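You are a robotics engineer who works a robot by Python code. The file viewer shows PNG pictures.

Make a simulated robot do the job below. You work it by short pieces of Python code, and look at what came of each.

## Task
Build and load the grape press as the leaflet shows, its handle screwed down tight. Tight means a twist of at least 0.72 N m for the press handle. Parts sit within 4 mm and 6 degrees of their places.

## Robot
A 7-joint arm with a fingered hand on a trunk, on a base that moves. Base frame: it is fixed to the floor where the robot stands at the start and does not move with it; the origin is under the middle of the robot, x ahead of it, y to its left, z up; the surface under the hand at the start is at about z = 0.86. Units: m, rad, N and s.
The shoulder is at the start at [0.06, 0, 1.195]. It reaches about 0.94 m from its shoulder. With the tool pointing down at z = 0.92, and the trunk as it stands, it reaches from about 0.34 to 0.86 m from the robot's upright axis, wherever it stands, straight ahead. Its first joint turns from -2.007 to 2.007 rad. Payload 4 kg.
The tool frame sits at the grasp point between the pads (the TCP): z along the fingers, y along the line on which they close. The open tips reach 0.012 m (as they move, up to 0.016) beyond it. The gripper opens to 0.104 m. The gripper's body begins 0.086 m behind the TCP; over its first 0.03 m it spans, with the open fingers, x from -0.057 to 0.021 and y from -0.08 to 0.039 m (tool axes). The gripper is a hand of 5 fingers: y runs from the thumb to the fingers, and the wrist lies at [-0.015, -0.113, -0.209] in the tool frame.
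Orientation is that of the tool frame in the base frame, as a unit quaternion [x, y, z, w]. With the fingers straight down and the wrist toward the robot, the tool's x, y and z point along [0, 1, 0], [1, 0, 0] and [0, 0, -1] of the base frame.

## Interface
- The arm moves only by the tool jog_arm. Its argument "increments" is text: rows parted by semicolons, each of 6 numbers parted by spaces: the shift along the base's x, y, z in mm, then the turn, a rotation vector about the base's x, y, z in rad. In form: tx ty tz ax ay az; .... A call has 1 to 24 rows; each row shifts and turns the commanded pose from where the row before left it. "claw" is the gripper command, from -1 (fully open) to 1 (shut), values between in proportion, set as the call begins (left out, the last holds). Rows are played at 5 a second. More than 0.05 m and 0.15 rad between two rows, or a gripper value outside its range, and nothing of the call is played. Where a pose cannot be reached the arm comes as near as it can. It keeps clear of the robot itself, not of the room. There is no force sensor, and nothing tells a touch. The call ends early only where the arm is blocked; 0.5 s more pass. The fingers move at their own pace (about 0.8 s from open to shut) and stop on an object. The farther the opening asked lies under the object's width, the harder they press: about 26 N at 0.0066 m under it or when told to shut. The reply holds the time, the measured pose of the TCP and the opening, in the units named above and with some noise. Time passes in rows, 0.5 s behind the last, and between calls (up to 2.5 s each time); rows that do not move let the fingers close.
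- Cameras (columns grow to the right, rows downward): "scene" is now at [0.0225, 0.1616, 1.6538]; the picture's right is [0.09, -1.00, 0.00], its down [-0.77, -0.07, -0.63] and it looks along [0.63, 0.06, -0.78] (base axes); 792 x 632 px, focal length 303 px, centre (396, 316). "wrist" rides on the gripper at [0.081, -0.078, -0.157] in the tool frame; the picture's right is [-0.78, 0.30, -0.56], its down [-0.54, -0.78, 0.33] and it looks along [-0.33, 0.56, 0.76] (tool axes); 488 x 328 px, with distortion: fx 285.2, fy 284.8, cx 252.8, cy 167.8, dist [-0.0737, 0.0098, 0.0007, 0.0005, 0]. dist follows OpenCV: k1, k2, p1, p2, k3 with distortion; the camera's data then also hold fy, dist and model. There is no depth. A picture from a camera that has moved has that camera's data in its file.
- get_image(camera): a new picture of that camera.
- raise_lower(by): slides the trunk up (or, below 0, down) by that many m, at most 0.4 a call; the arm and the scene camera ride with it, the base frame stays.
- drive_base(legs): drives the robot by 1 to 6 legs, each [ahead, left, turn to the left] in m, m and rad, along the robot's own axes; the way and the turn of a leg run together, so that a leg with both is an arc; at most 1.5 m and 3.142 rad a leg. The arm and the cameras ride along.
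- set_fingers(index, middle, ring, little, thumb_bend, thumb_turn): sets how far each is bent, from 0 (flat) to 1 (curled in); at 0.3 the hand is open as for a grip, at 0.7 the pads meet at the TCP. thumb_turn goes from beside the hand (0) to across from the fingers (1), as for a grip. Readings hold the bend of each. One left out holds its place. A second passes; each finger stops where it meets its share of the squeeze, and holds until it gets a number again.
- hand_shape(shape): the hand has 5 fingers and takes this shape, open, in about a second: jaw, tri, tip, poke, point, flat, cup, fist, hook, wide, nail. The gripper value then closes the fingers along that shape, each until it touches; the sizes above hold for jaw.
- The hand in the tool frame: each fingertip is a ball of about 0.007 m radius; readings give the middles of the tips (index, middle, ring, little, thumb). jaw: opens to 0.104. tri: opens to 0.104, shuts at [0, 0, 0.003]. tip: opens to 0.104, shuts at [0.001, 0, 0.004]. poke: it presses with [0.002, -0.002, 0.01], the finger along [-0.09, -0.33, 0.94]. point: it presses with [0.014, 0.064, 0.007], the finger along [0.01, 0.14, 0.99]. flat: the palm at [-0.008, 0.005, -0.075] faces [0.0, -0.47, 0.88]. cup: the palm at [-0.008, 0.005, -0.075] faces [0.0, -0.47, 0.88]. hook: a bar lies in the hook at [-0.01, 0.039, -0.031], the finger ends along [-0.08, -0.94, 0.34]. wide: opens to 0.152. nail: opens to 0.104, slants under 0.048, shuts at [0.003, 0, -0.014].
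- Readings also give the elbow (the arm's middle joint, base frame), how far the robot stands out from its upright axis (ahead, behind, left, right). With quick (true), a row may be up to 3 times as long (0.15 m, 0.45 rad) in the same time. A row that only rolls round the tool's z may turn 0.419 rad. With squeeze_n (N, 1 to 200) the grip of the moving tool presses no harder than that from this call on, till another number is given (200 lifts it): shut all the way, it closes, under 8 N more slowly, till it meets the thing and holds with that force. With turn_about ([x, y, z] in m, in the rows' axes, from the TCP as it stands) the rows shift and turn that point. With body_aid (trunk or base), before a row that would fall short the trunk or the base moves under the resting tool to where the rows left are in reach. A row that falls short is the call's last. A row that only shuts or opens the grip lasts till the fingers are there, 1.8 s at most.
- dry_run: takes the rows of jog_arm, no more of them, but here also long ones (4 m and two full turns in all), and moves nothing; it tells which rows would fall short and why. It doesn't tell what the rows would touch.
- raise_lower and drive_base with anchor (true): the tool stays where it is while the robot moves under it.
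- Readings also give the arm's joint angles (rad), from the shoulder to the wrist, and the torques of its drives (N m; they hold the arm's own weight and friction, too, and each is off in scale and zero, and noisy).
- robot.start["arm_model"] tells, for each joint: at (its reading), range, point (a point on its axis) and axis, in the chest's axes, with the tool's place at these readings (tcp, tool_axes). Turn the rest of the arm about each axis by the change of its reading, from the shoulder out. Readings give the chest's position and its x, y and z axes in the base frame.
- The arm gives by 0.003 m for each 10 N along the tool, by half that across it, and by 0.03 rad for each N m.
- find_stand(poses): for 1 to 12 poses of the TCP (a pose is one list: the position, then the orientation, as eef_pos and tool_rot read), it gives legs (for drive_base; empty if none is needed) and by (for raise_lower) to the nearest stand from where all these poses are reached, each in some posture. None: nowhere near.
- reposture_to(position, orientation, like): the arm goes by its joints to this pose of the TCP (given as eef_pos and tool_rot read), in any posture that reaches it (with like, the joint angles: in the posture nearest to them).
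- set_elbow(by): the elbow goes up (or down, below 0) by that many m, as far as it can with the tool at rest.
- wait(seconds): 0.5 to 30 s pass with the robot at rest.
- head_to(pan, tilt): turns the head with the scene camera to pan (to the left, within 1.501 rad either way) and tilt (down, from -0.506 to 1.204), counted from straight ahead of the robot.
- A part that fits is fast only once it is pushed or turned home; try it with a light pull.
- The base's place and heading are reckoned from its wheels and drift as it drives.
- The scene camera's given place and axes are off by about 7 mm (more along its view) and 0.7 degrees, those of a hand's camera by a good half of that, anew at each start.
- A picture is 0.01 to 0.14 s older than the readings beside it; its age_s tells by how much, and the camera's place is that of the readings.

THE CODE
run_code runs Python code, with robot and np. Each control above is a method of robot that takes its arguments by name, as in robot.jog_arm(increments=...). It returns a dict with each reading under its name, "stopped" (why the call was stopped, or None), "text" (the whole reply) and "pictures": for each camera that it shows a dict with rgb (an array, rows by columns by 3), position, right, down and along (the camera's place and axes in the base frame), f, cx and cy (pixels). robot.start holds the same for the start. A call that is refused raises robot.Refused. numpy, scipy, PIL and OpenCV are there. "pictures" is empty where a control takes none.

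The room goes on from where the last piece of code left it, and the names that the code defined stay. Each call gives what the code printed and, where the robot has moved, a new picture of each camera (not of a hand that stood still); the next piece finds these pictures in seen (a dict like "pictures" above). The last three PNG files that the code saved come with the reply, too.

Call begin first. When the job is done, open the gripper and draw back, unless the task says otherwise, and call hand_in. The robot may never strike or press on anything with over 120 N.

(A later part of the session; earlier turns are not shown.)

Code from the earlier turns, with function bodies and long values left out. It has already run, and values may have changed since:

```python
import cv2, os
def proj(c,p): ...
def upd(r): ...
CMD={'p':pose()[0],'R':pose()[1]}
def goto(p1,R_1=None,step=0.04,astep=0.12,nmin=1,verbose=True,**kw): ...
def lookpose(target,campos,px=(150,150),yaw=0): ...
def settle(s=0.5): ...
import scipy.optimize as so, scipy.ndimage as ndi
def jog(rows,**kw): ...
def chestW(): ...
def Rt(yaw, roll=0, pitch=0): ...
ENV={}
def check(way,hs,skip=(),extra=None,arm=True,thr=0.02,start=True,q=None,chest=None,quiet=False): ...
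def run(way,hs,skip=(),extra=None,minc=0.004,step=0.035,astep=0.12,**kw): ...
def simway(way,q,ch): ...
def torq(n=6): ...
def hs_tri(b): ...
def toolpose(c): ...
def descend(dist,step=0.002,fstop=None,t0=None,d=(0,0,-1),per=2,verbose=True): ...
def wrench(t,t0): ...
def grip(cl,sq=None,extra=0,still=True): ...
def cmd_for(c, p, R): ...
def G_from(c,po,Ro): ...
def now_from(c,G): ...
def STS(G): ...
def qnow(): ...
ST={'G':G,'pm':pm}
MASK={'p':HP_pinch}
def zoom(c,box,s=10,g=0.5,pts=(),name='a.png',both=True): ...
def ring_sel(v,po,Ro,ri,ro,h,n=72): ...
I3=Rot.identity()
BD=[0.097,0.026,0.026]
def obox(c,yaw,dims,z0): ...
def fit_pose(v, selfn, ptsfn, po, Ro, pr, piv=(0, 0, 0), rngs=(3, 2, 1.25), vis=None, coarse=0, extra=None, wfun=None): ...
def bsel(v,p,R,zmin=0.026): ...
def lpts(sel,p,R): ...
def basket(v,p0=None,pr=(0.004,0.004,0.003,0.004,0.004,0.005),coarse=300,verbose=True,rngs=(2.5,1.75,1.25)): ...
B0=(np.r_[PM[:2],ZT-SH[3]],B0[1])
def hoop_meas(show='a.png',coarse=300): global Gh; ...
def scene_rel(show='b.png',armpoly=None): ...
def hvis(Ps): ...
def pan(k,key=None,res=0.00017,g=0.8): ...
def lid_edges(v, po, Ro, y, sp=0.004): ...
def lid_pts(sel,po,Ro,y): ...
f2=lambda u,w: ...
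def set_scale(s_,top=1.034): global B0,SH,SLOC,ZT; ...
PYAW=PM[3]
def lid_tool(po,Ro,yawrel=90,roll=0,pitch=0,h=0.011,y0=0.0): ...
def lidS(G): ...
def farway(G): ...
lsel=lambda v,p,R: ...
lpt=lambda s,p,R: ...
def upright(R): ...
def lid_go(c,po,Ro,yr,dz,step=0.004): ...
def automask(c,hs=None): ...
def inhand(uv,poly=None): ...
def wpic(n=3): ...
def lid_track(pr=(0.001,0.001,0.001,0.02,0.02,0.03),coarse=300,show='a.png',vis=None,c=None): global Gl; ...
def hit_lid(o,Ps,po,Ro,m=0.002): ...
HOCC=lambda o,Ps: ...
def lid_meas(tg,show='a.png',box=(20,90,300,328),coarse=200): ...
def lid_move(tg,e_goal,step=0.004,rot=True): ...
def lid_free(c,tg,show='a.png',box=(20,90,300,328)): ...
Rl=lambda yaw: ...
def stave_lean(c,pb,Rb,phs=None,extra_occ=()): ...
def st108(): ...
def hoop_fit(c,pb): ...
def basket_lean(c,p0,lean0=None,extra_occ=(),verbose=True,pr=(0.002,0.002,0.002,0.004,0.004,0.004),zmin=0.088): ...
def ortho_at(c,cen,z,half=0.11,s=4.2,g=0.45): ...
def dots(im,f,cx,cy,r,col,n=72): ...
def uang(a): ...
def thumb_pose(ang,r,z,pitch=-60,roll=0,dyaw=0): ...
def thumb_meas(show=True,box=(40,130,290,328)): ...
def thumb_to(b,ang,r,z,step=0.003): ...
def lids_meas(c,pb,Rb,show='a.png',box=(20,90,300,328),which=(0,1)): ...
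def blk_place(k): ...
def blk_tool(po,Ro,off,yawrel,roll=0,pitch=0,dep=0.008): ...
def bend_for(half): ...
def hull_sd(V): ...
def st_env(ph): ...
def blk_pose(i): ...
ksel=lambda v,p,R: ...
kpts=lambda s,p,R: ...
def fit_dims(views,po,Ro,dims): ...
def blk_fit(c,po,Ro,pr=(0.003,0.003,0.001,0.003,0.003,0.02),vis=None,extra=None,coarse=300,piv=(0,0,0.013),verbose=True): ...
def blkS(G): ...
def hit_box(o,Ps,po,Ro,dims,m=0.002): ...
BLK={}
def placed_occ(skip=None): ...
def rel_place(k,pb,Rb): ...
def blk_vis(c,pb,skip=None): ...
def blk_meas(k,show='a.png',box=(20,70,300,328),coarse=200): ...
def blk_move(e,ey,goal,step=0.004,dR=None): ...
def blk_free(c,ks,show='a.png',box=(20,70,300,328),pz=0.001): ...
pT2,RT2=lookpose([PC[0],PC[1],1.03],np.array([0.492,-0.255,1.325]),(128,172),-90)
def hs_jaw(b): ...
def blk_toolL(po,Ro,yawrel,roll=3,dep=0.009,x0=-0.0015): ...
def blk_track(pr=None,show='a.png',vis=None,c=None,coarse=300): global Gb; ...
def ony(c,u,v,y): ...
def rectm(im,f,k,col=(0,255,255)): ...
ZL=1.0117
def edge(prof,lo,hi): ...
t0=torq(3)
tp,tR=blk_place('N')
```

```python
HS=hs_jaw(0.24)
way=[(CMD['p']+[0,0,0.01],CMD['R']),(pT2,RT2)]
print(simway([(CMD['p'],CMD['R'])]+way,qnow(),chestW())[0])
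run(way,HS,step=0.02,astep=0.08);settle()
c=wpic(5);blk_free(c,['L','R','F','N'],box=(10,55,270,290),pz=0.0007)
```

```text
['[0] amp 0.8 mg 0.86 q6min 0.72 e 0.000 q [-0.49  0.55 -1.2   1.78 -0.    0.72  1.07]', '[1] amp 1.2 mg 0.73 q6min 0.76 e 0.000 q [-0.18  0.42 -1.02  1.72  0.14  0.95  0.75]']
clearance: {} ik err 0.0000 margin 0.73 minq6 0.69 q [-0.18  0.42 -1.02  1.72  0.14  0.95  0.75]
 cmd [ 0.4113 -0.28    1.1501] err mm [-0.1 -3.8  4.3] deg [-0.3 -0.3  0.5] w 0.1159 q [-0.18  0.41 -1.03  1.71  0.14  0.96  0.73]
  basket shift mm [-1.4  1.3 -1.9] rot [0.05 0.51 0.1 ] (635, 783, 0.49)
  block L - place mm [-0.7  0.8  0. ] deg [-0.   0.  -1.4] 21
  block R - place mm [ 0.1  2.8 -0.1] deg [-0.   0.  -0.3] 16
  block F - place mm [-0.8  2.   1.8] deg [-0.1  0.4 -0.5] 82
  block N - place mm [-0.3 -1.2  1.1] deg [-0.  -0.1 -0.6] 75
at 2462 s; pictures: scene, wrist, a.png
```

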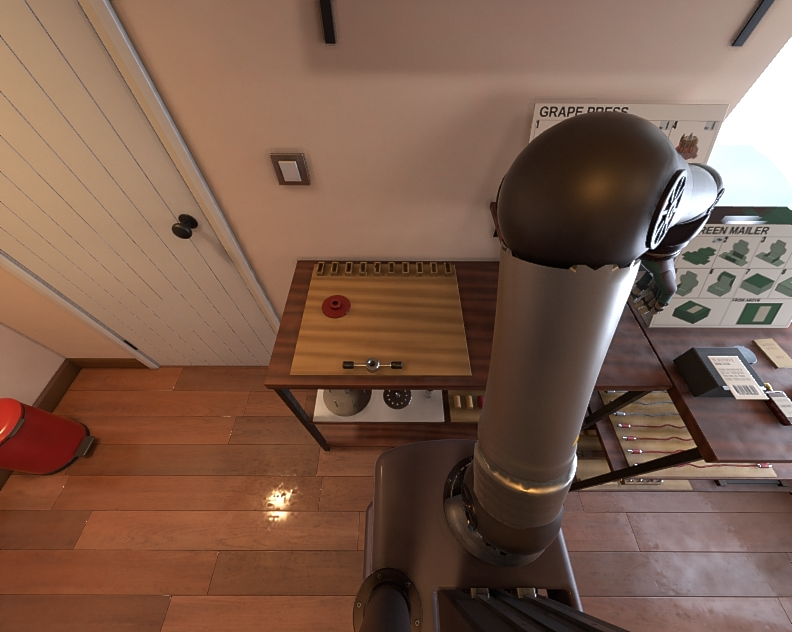

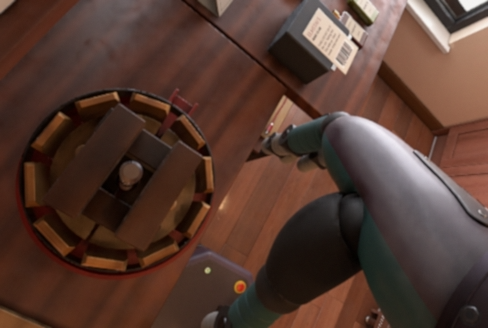

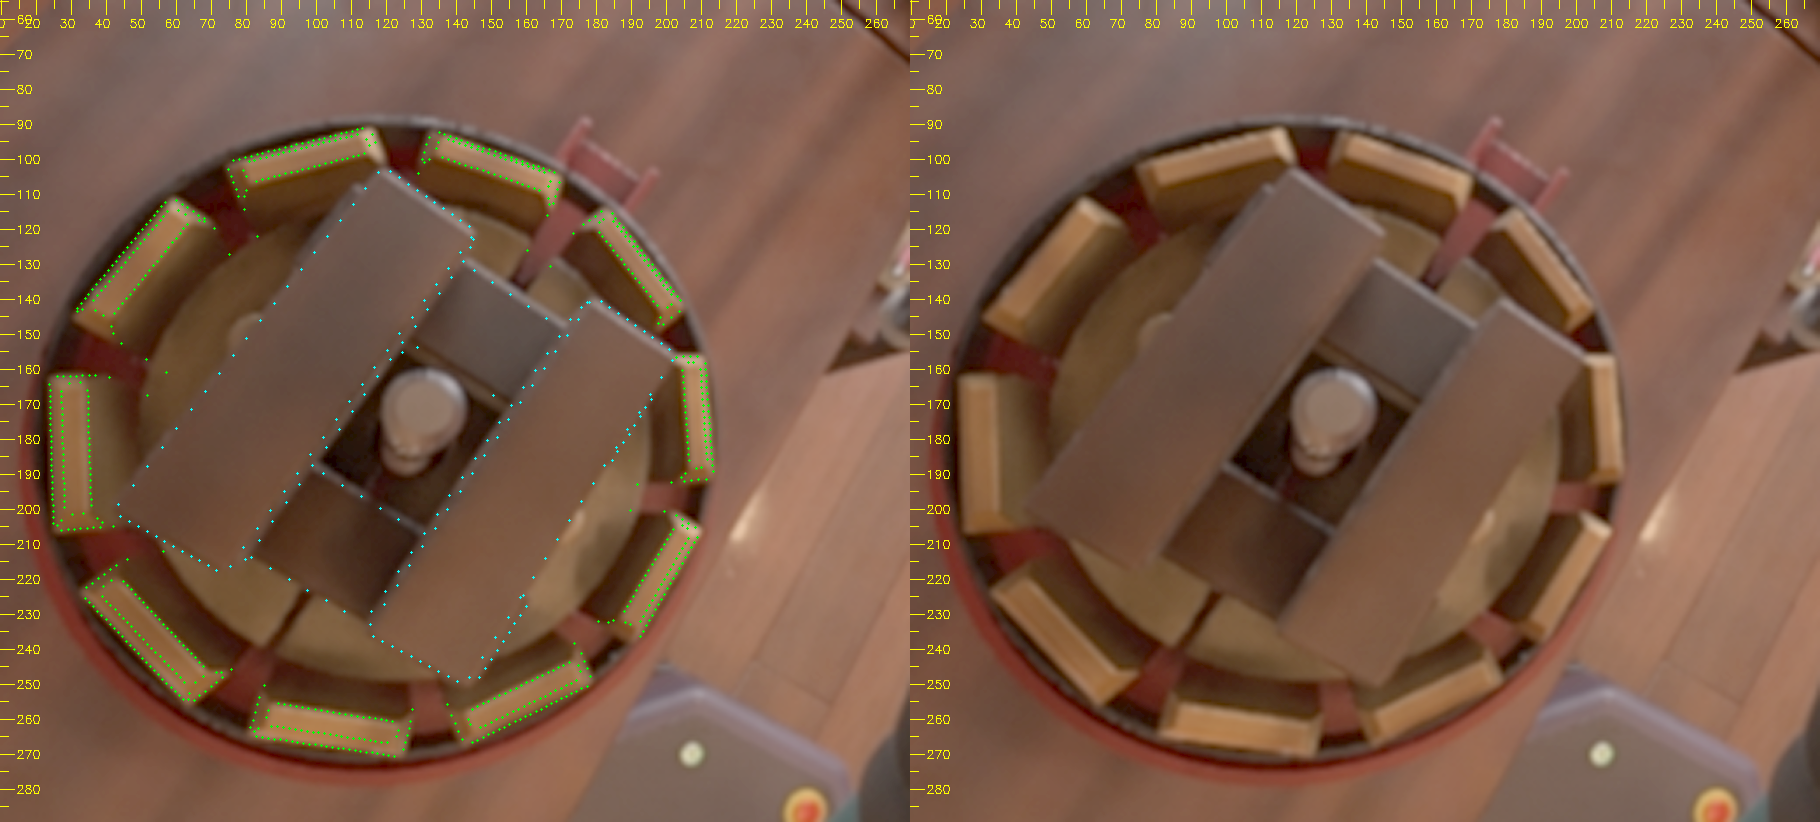

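```python
from PIL import Image
pb=ST['pb'];dz=pb[2]-B0[0][2]
ims=[]
for ks,z in [(['L','R'],ZL+BD[2]),(['F','N'],ZL+2*BD[2])]:
    im,f=ortho_at(c,pb,z+dz+0.001,half=0.07,s=6.5)
    for k in ks:
        tp,tR=rel_place(k,pb,ST['Rb'])
        for sx in np.linspace(-1,1,21):
            for sy in (-1,1):
                q=tp+tR.apply([sx*BD[0]/2,sy*BD[1]/2,0])-pb;cv2.circle(im,f(q[0],q[1]),10,(0,255,255),-1,cv2.LINE_AA,3)
        for sy in np.linspace(-1,1,7):
            for sx in (-1,1):
                q=tp+tR.apply([sx*BD[0]/2,sy*BD[1]/2,0])-pb;cv2.circle(im,f(q[0],q[1]),10,(0,255,255),-1,cv2.LINE_AA,3)
    ims.append(im)
Image.fromarray(np.hstack(ims)).save('a.png')
```

```text
at 2462 s; pictures: a.png
```

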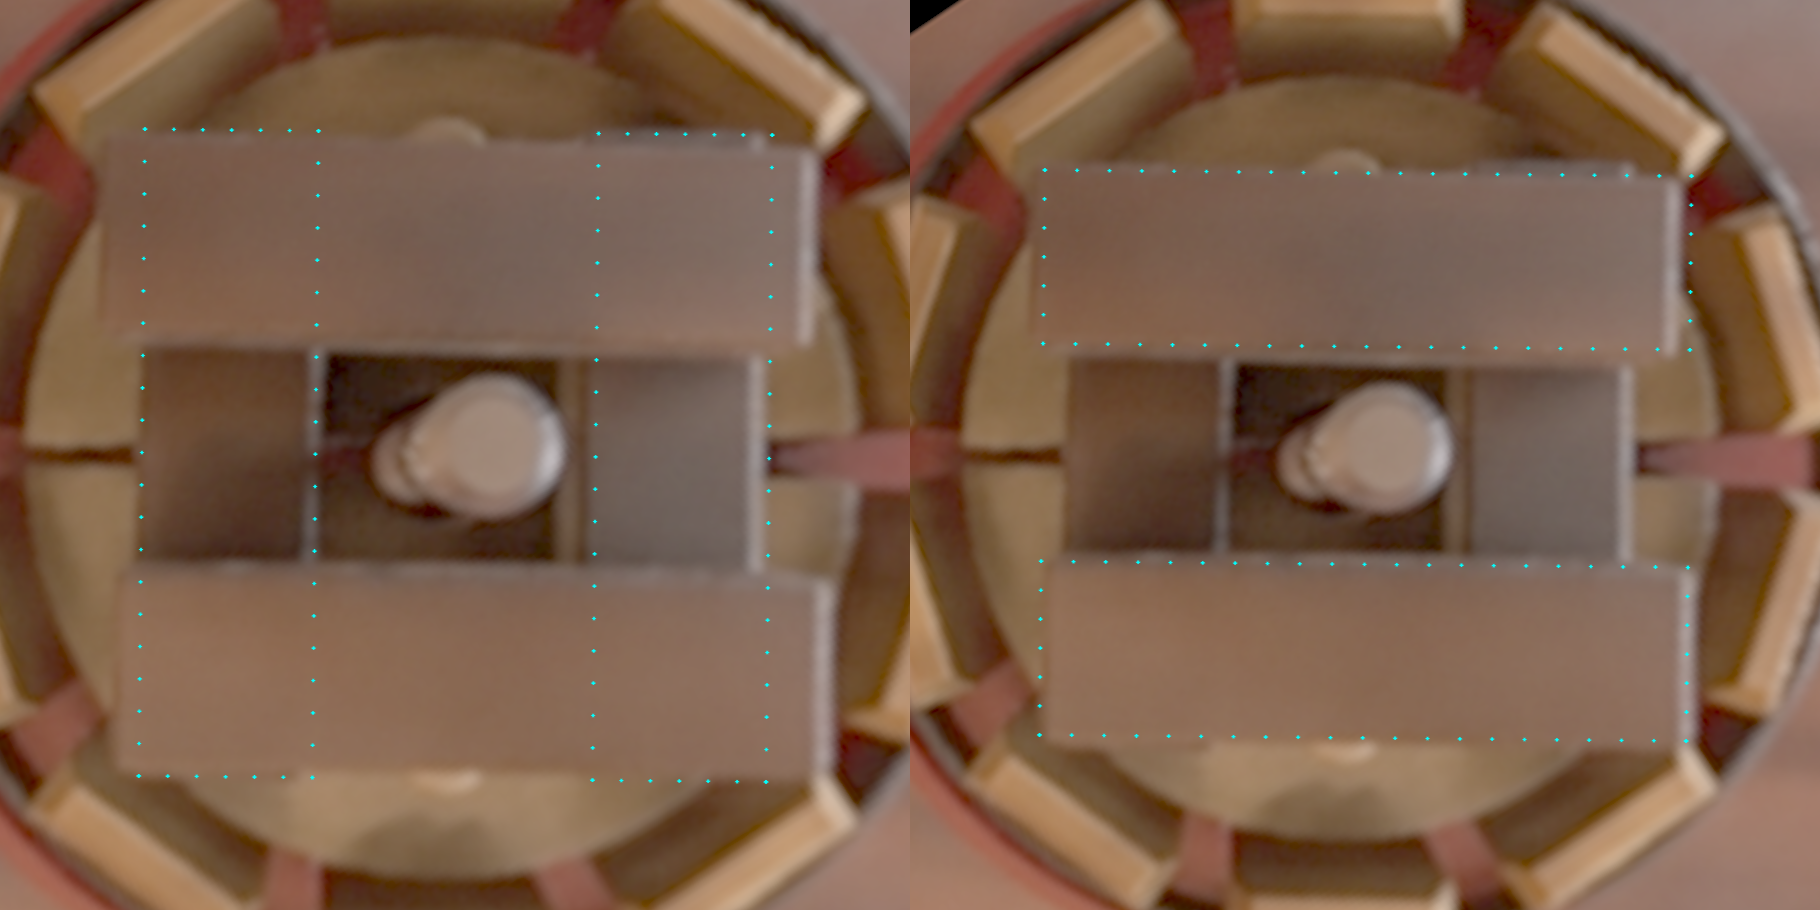

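```python
a=[pan((2,0)),pan((2,1)),pan((2,2))]
Image.fromarray(np.hstack(a).astype(np.uint8)).save('a.png')
Image.fromarray(pan((2,3),'top',res=0.00012).astype(np.uint8)).save('b.png')
```

```text
at 2462 s; pictures: a.png, b.png
```

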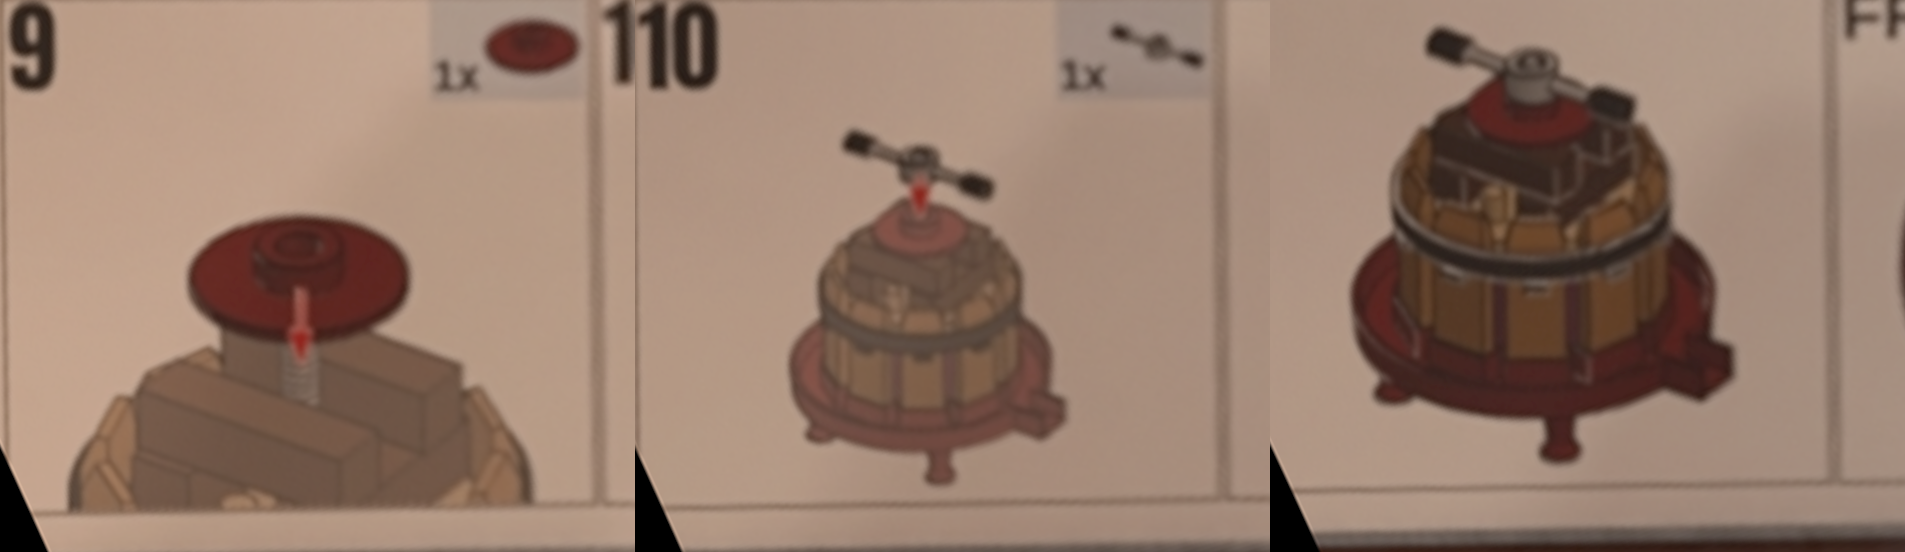

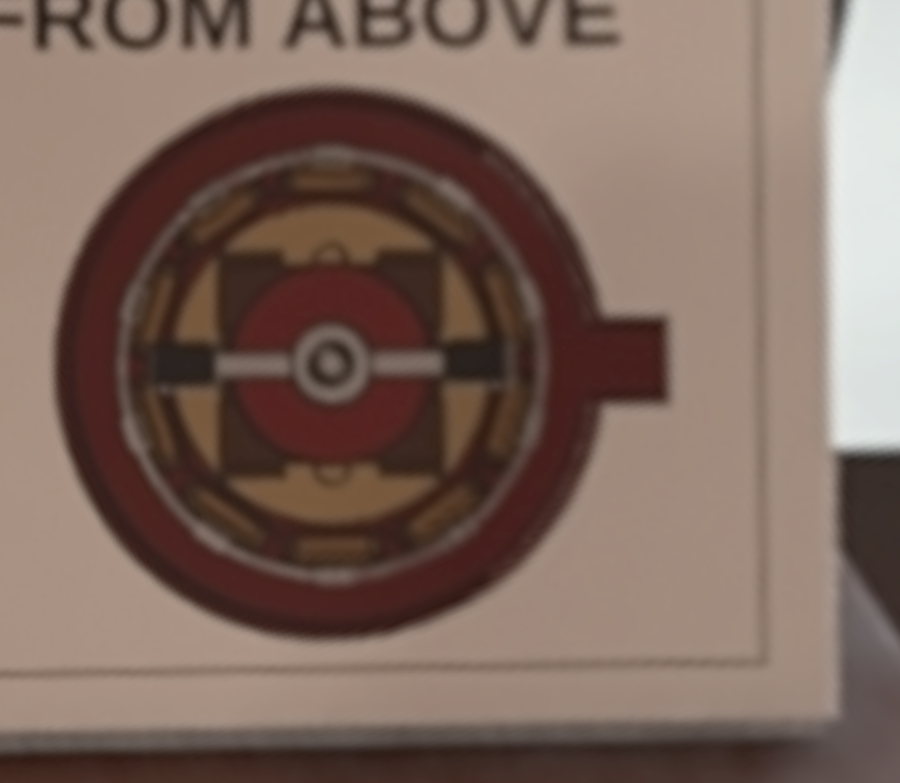

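```python
PL0=np.array([0.603,0.329,0.872])
pv1,Rv1=lookpose(PL0+[0,0,0.008],PL0+[0,0,0.21],px=(150,170),yaw=0)
print(pv1,np.round(Rv1.apply([0,0,1]),2))
way=[([0.42,-0.15,1.16],Rt(-60)),([0.50,0.05,1.12],Rt(-20)),([0.58,0.22,1.08],Rt(0)),(pv1,Rv1)]
for s in simway([(CMD['p'],CMD['R'])]+way,qnow(),chestW())[0]:print(s)
check(way,HS)
```

```text
[0.6059 0.2574 0.9015] [-0.42  0.06 -0.91]
[0] amp 1.7 mg 0.22 q6min 0.73 e 0.000 q [-1.08 -0.1  -1.23  2.1  -0.84  0.81  1.4 ]
[1] amp 0.8 mg 0.22 q6min 0.41 e 0.000 q [-1.04  0.23 -0.91  2.04 -0.35  0.41  0.82]
[2] amp 1.0 mg 0.56 q6min 0.37 e 0.000 q [-0.82  0.55 -0.48  1.68 -0.11  0.37  0.57]
[3] amp 1.4 mg 0.89 q6min 0.39 e 0.000 q [-0.47  1.06 -0.12  1.19  0.11  0.67  0.37]
clearance: {'table': (-4, 'middle', 3)} ik err 0.0000 margin 0.22 minq6 0.38 q [-0.43  1.06 -0.04  1.19  0.    0.67  0.43]
at 2462 s; pictures: none, as the robot has not moved
```

```python
pv1,Rv1=lookpose(PL0+[0,0,0.008],PL0+[0,0,0.26],px=(150,170),yaw=0)
print(pv1,np.round(Rv1.apply([0,0,1]),2))
way=[([0.45,-0.24,1.16],Rt(-85)),([0.50,-0.08,1.13],Rt(-75)),([0.56,0.08,1.08],Rt(-40)),([0.58,0.22,1.04],Rt(-10)),(pv1,Rv1)]
for s in simway([(CMD['p'],CMD['R'])]+way,qnow(),chestW())[0]:print(s)
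check(way,HS,thr=0.05)
```

```text
[0.6059 0.2574 0.9515] [-0.42  0.06 -0.91]
[0] amp 1.5 mg 0.73 q6min 0.78 e 0.000 q [-0.62  0.47 -1.23  1.82 -0.13  0.78  1.08]
[1] amp 1.0 mg 0.79 q6min 0.78 e 0.000 q [-0.97  0.56 -1.19  1.83 -0.12  0.83  1.29]
[2] amp 0.5 mg 0.81 q6min 0.57 e 0.000 q [-1.01  0.62 -0.9   1.78 -0.12  0.57  1.09]
[3] amp 0.7 mg 0.87 q6min 0.37 e 0.000 q [-0.94  0.68 -0.6   1.68 -0.13  0.37  0.83]
[4] amp 1.9 mg 1.01 q6min 0.40 e 0.000 q [-0.47  0.97 -0.11  1.2   0.07  0.75  0.38]
clearance: {'rod': (38, 'index', 1), 'table': (46, 'middle', 4)} ik err 0.0000 margin 0.73 minq6 0.37 q [-0.44  0.97 -0.06  1.2   0.02  0.75  0.42]
at 2462 s; pictures: none, as the robot has not moved
```

```python
run(way,HS,step=0.03,astep=0.1);settle()
r=robot.hand_shape(shape='tri');upd(r) if False else None
grip(-0.3,sq=10)
cP1=wpic(5)
zoom(cP1,(70,90,230,250),5,0.6,[],name='a.png');print(cP1['position'])
```

```text
clearance: {} ik err 0.0000 margin 0.73 minq6 0.37 q [-0.44  0.97 -0.06  1.2   0.02  0.75  0.42]
 cmd [0.6059 0.2574 0.9515] err mm [ 1.4 -3.8  5.7] deg [ 0.6 -0.   0.3] w 0.1159 q [-0.45  0.94 -0.1   1.24  0.09  0.74  0.36]
grip w 0.0682 [0.44, 0.44, 0.95, 0.96, 0.44, 0.99] [[8.7, 41.1, 4.3], [-8.6, 40.5, 4.8], [-24.7, -7.1, -56.3], [-36.6, -9.4, -62.1], [-0.5, -41.9, 3.1]]
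[0.6016 0.3214 1.1357]
at 2473 s; pictures: scene, wrist, a.png
```

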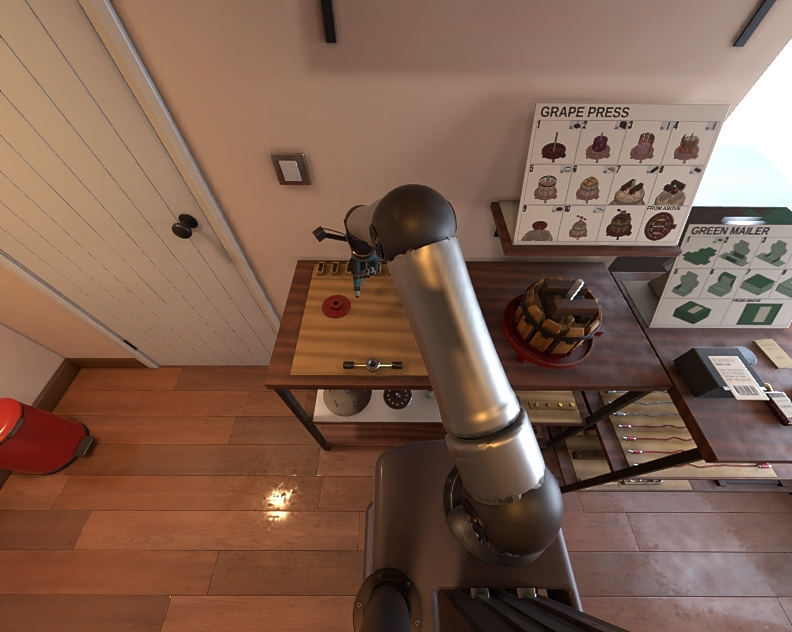

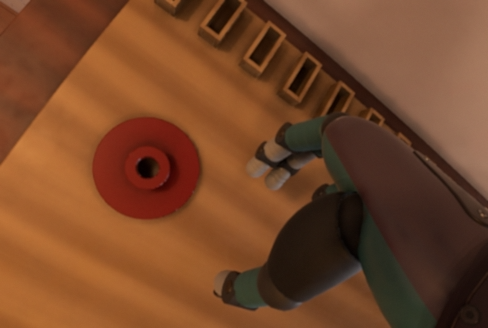

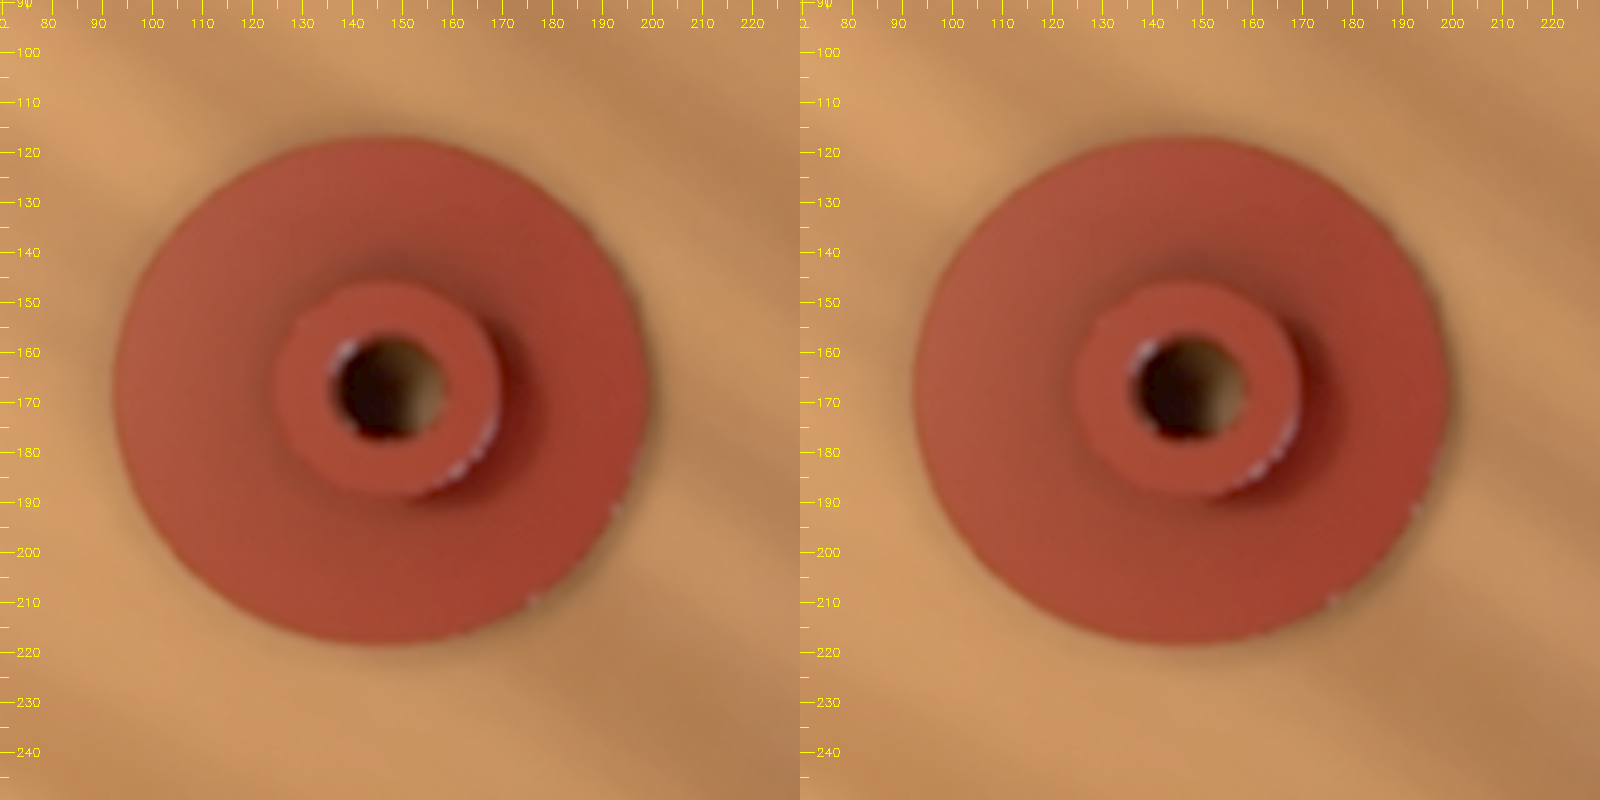

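```python
HS=hs_tri(0.44)
run([([0.603,0.329,0.94],Rt(0))],HS,step=0.02,astep=0.08);settle()
cP2=wpic(5)
uv=proj(cP2,PL0[None]+[0,0,0.008])[0];print(uv)
zoom(cP2,(int(uv[0])-80,int(uv[1])-80,int(uv[0])+80,int(uv[1])+80),5,0.6,[],name='a.png');print(cP2['position'])
```

```text
clearance: {} ik err 0.0000 margin 1.01 minq6 0.29 q [-0.95  0.99 -0.5   1.43 -0.05  0.29  0.81]
 cmd [0.603 0.329 0.94 ] err mm [ 0.4 -3.9  5.9] deg [0.2 0.1 0.3] w 0.0682 q [-0.94  0.97 -0.5   1.44 -0.04  0.28  0.78]
[203.0702 235.4486]
[0.5269 0.4042 1.1004]
at 2476 s; pictures: scene, wrist, a.png
```

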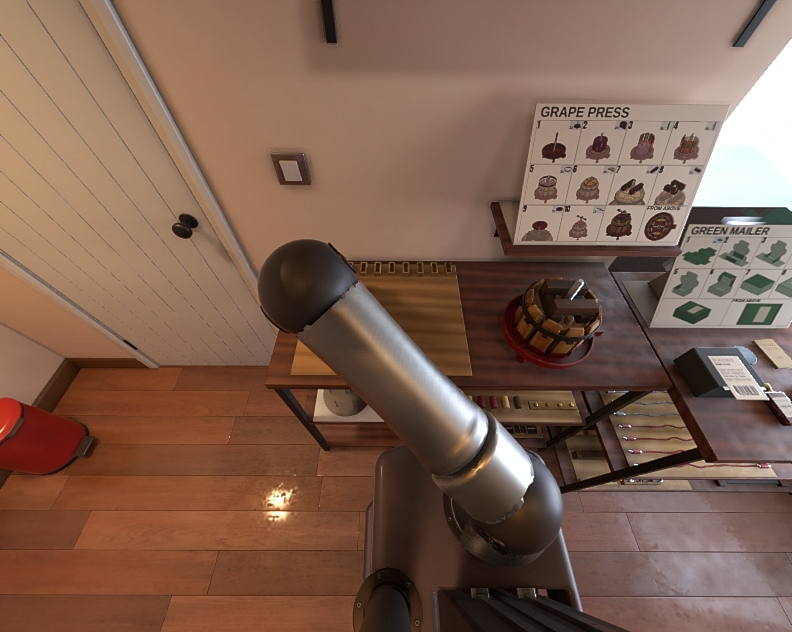

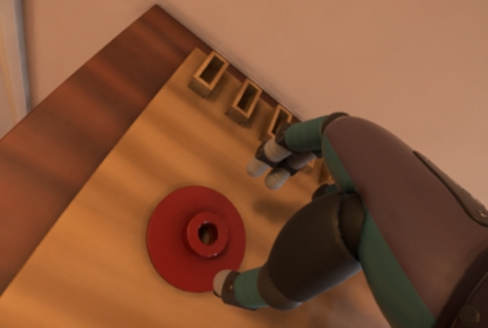

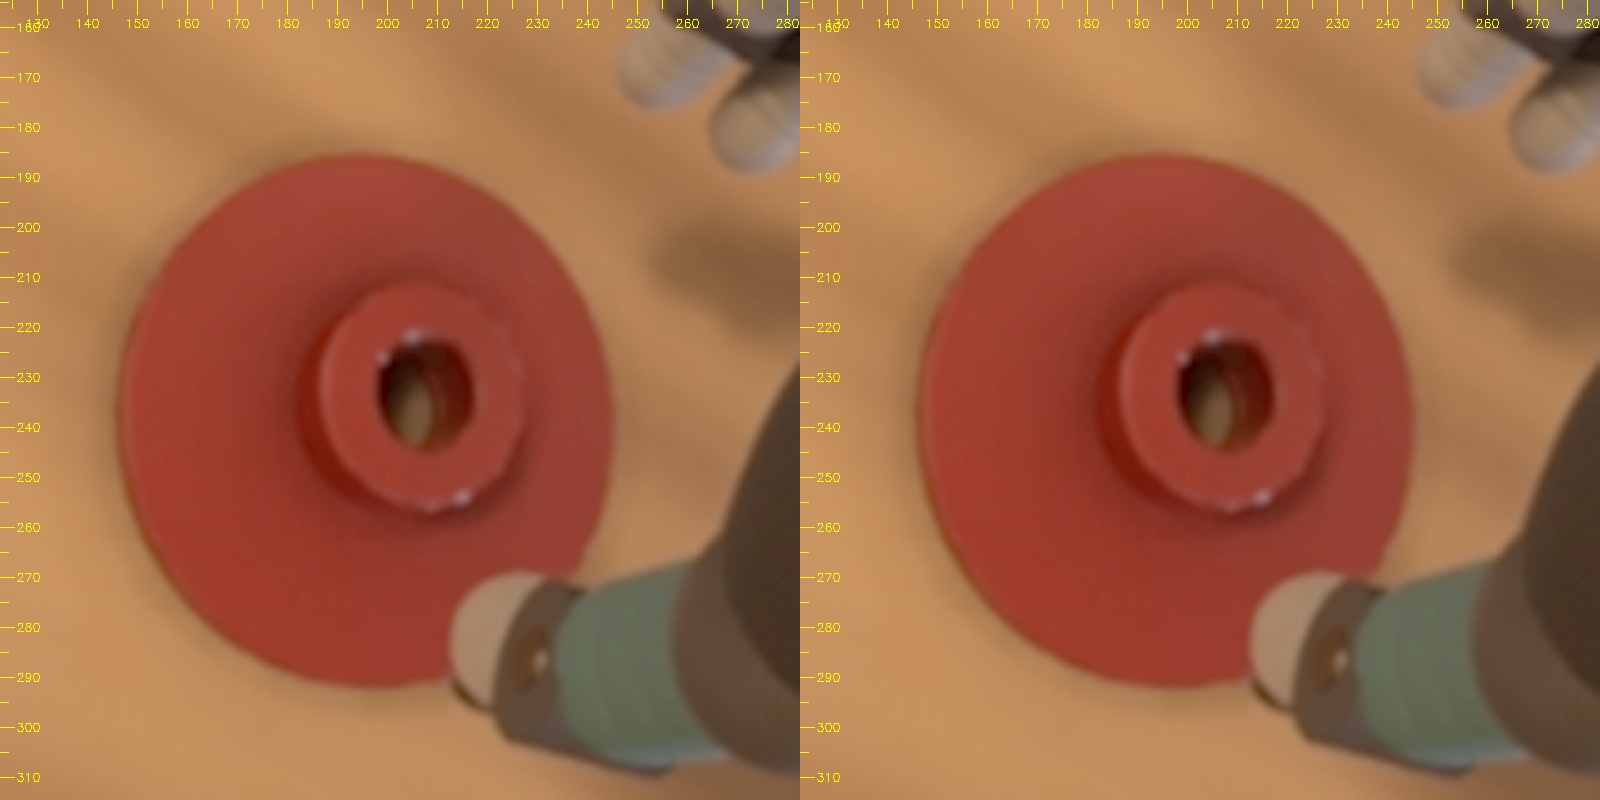

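```python
def circ(p,r,z,R=I3,n=180):
    a=np.arange(n)*2*np.pi/n;return np.asarray(p)+R.apply(np.stack([r*np.cos(a),r*np.sin(a),np.full(n,z)],1))
def ext(c,P): uv=proj(c,P);return np.array([uv[:,0].min(),uv[:,0].max(),uv[:,1].min(),uv[:,1].max()])
def resP(x):
    p=x[:3];rd,td,rb,hb,rh=x[3:8]
    o=[]
    o+=list(ext(cP1,np.vstack([circ(p,rd,0),circ(p,rd,td)]))-[92.3,199.8,116.6,219.0])
    o+=list(ext(cP1,circ(p,rb,hb))-[124.5,170,145.3,189.3])
    o+=list(ext(cP1,circ(p,rh,hb))-[135.6,159.0,156.2,178.1])
    o+=list(ext(cP2,np.vstack([circ(p,rd,0),circ(p,rd,td)]))-[146,245.5,185,292.3])
    o+=list(ext(cP2,circ(p,rb,hb))-[186.5,227.8,210.7,257.3])
    o+=list(ext(cP2,circ(p,rh,hb))-[197.5,217.9,222,245.3])
    o+=[ext(cP2,circ(p,rb,td))[0]-181.3,ext(cP2,circ(p,rh,0))[1]-208.7,(td-0.005)/0.002]
    return np.array(o)
s=so.least_squares(resP,[0.603,0.329,0.872,0.043,0.005,0.018,0.016,0.0095],x_scale=0.001);print(np.round(s.x*1000,1),np.round(s.fun,1))
```

```text
[603.2 328.3 870.   44.5   5.3  18.2  18.1   9.2] [-0.4 -0.6 -0.8 -0.7 -0.5  0.3 -0.8 -0.6  0.3  0.1 -0.8 -0.4  0.2  0.6  0.9  0.6  0.3  0.1  1.2  0.   0.1  0.4  0.8  0.3 -0.4  0.   0.2]
at 2476 s; pictures: none, as the robot has not moved
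```

```python
PRD,PTD,PRB,PHB,PRH=0.0445,0.0053,0.0182,0.0181,0.0092
def pl_sel(v,po,Ro):
    # rows: angle, r, z
    s=ring_sel(v,po,Ro,PRD-1e-4,PRD,PTD,n=90);a=s[:,0];k=s[:,1].astype(int);z=np.array([0,0,PTD,PTD])[k]
    P=po+Ro.apply(np.stack([PRD*np.cos(a),PRD*np.sin(a),z],1));cen=proj(v,(po+Ro.apply([0,0,PTD/2]))[None])[0];d=np.linalg.norm(proj(v,P)-cen,axis=1).reshape(-1,2)
    i=np.arange(len(d))*2+d.argmax(1);out=[np.c_[a[i],np.full(len(i),PRD),z[i]]]
    a=np.arange(24)*2*np.pi/24;out.append(np.c_[a,np.full(24,PRH),np.full(24,PHB)])
    return np.vstack(out)
def rev_pts(sel,po,Ro):
    a,r,z=sel.T;return po+Ro.apply(np.stack([r*np.cos(a),r*np.sin(a),z],1)),Ro.apply(np.stack([-np.sin(a),np.cos(a),0*a],1))
def pl_fit(c,po,Ro,pr,coarse=0,vis=None,verbose=True):
    po,Ro,inf,P=fit_pose(c,pl_sel,rev_pts,po,Ro,pr,piv=(0,0,0.013),coarse=coarse,vis=vis)
    ax=Ro.apply([0,0,1])
    if verbose: print('  plate',np.round(po,4),'lean deg',np.round(np.degrees(ax[:2]),1),inf)
    return po,Ro,P
print(MASK.keys())
po,Ro,P=pl_fit(cP2,np.array([0.6032,0.3283,0.870]),I3,(0.003,0.003,0.003,0.003,0.003,1e-4),coarse=200)
grip(-0.1)
p,R=cmd_for(cP2,po+[0,0,0.0175+0.015],Rt(0));goto(p,R,step=0.008);settle()
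c=wpic(4);po,Ro,P=pl_fit(c,po,Ro,(0.003,0.003,0.003,0.003,0.003,1e-4),coarse=200)
print(np.round((toolpose(c)[0]-po)*1000,1))
zoom(c,(130,130,310,310),4.5,0.6,[(P,(0,255,255))],name='a.png')
```

```text
dict_keys(['p', 'm'])
  plate [0.6035 0.3291 0.8702] lean deg [ 0.1 -0.1] (104, 104, 0.3)
grip w 0.0567 [0.48, 0.48, 0.95, 0.96, 0.48, 1.0] [[7.9, 35.7, 3.4], [-9.0, 35.2, 3.4], [-24.7, -7.1, -56.3], [-36.6, -9.4, -62.1], [0.3, -36.0, 1.6]]
 cmd [0.6021 0.3329 0.8969] err mm [ 0.8 -4.7  6.2] deg [0.2 0.1 0.3] w 0.0567 q [-0.95  1.07 -0.5   1.42 -0.02  0.22  0.82]
  plate [0.6025 0.3297 0.869 ] lean deg [ 0.3 -0.2] (79, 81, 0.35)
[-0.2 -0.4 33.4]
at 2479 s; pictures: scene, wrist, a.png
```

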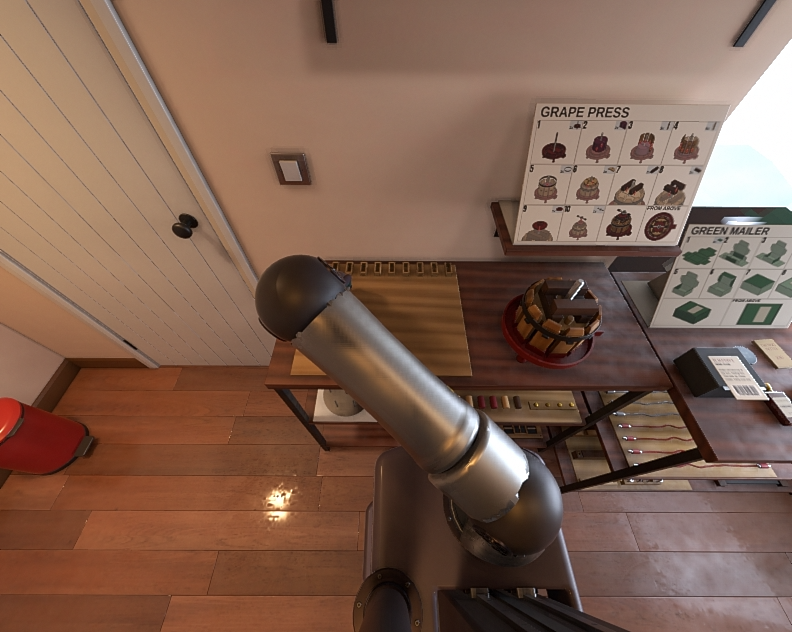

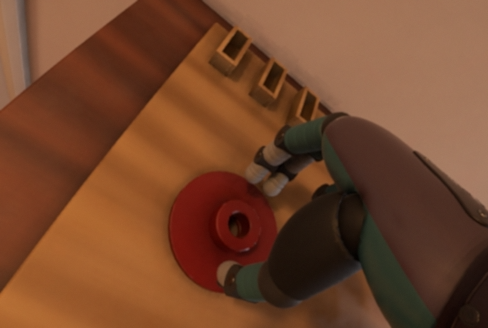

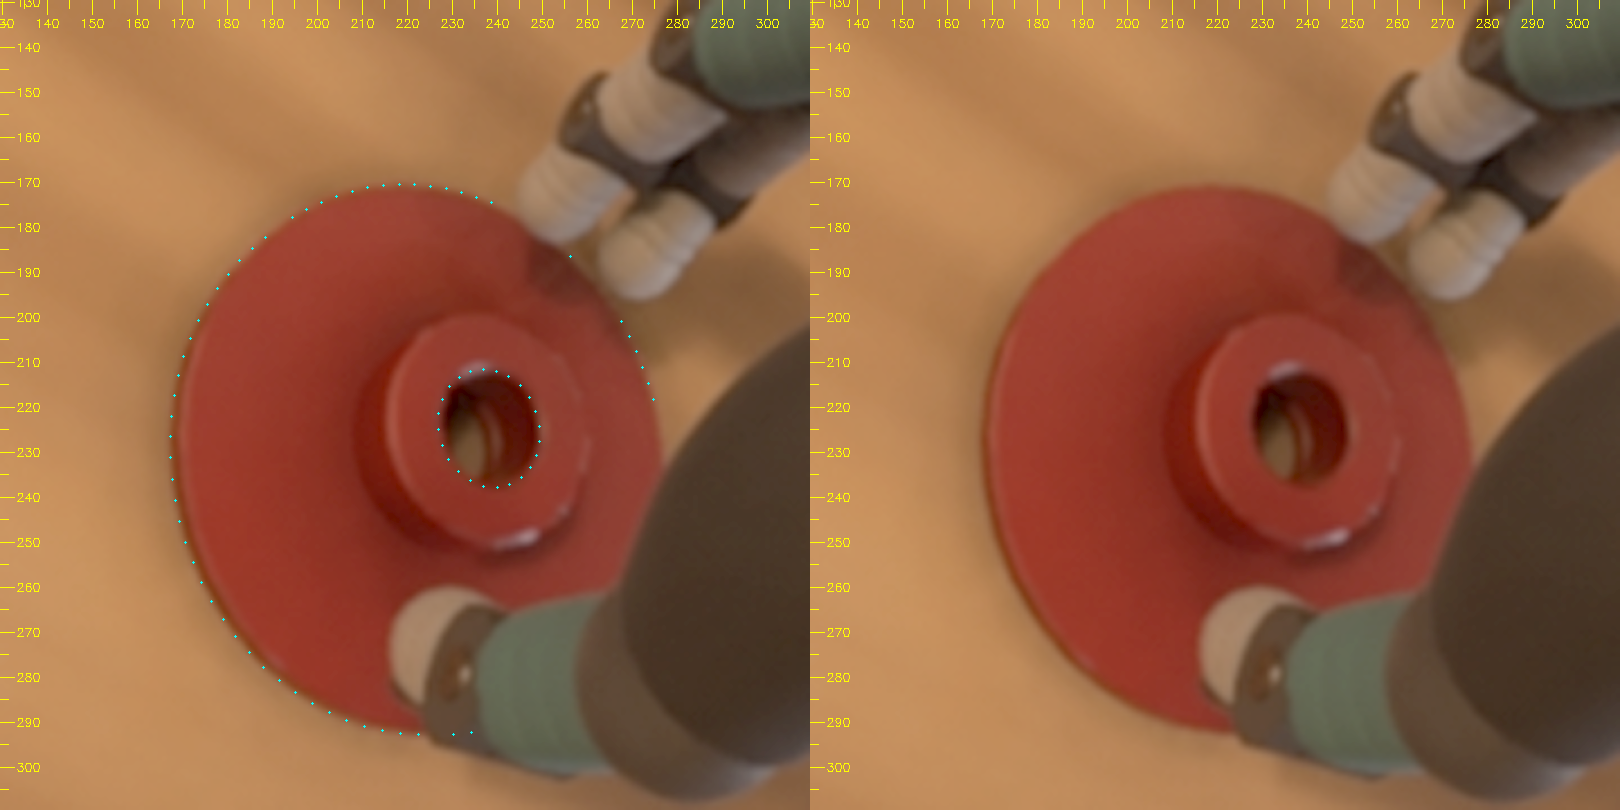

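```python
goto(CMD['p']+[0,0,-0.011],step=0.003,verbose=False);settle()
t0=torq(3)
descend(0.009,0.001,2.0,t0,per=1)
c=wpic(3);po,Ro,P=pl_fit(c,po,Ro,(0.002,0.002,0.002,0.003,0.003,1e-4),coarse=100)
print(np.round((toolpose(c)[0]-po)*1000,1))
```

```text
descent (mm,F,dz): [(1.0, 0.1, np.float64(4.7)), (2.0, -0.2, np.float64(3.6)), (3.0, -0.1, np.float64(4.6)), (4.0, 0.1, np.float64(5.6)), (5.0, 1.1, np.float64(6.7)), (6.0, 1.6, np.float64(7.5)), (7.0, 3.2, np.float64(8.3))]
  plate [0.6016 0.3292 0.8683] lean deg [ 0.4 -0.3] (68, 71, 0.34)
[-0.6  0.4 17.5]
at 2485 s; pictures: scene, wrist
```

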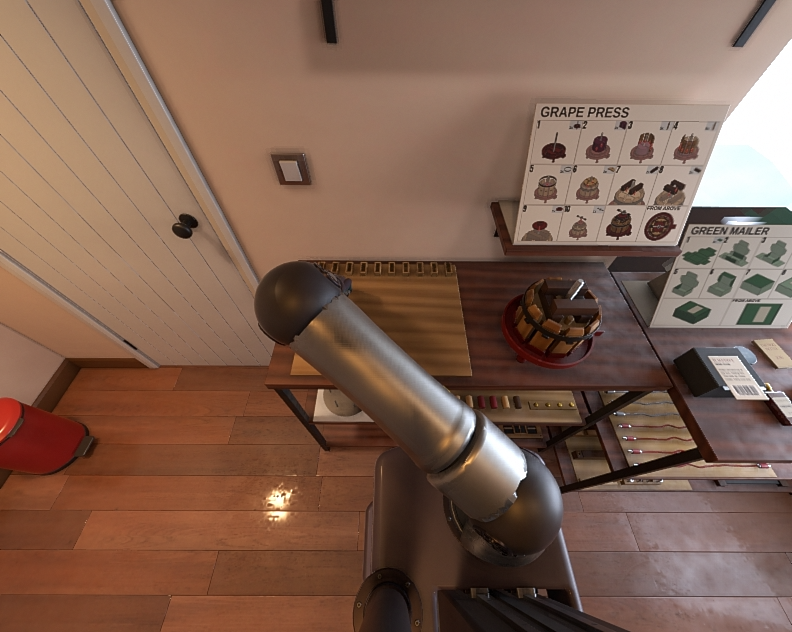

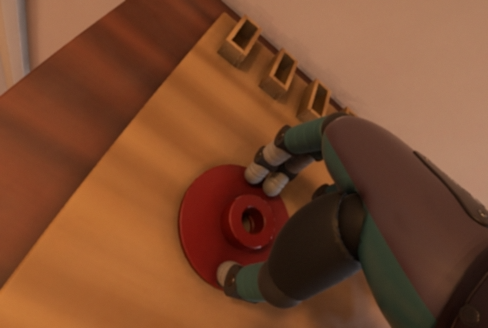

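```python
jog([[0,0,1.7,0,0,0]]*2);settle()
print(np.round(wrench(torq(3),t0),1))
grip(0.2,sq=10);grip(0.55,sq=10)
print(np.round(wrench(torq(3),t0),1))
c=wpic(3);po,Ro,P=pl_fit(c,po,Ro,(0.002,0.002,0.002,0.03,0.03,1e-4),coarse=100)
Gp=G_from(c,po,Ro);print(np.round(Gp[0]*1000,1))
goto(CMD['p']+[0,0,0.02],step=0.003,verbose=False);settle()
print(np.round(wrench(torq(3),t0),1))
c=wpic(3);po,Ro=now_from(c,Gp);po,Ro,P=pl_fit(c,po,Ro,(0.002,0.002,0.002,0.05,0.05,1e-4),coarse=200)
Gp=G_from(c,po,Ro);print(np.round(Gp[0]*1000,1))
zoom(c,(140,130,320,310),4.5,0.6,[(P,(0,255,255))],name='a.png')
```

```text
[-0.1 -0.   0. ]
grip w 0.042 [0.54, 0.54, 0.95, 0.96, 0.53, 1.0] [[8.0, 28.6, 3.3], [-8.7, 27.9, 3.6], [-24.7, -7.1, -56.3], [-36.0, -8.0, -61.6], [0.2, -28.2, 3.6]]
grip w 0.0286 [0.59, 0.59, 1.0, 1.0, 0.58, 1.0] [[9.2, 20.8, 4.2], [-8.3, 21.7, 3.6], [-24.6, -4.8, -65.0], [-37.2, -5.3, -69.1], [0.6, -22.8, 3.3]]
[0.1 0.4 0.6]
  plate [0.6019 0.3306 0.869 ] lean deg [ 1.1 -1.1] (74, 74, 0.37)
[-0.5  0.1 18.9]
[-1.2 -0.4 -1.9]
  plate [0.604  0.3284 0.8881] lean deg [ 0.5 -1.7] (71, 75, 0.55)
[-1.   0.4 20.2]
at 2498 s; pictures: scene, wrist, a.png
```

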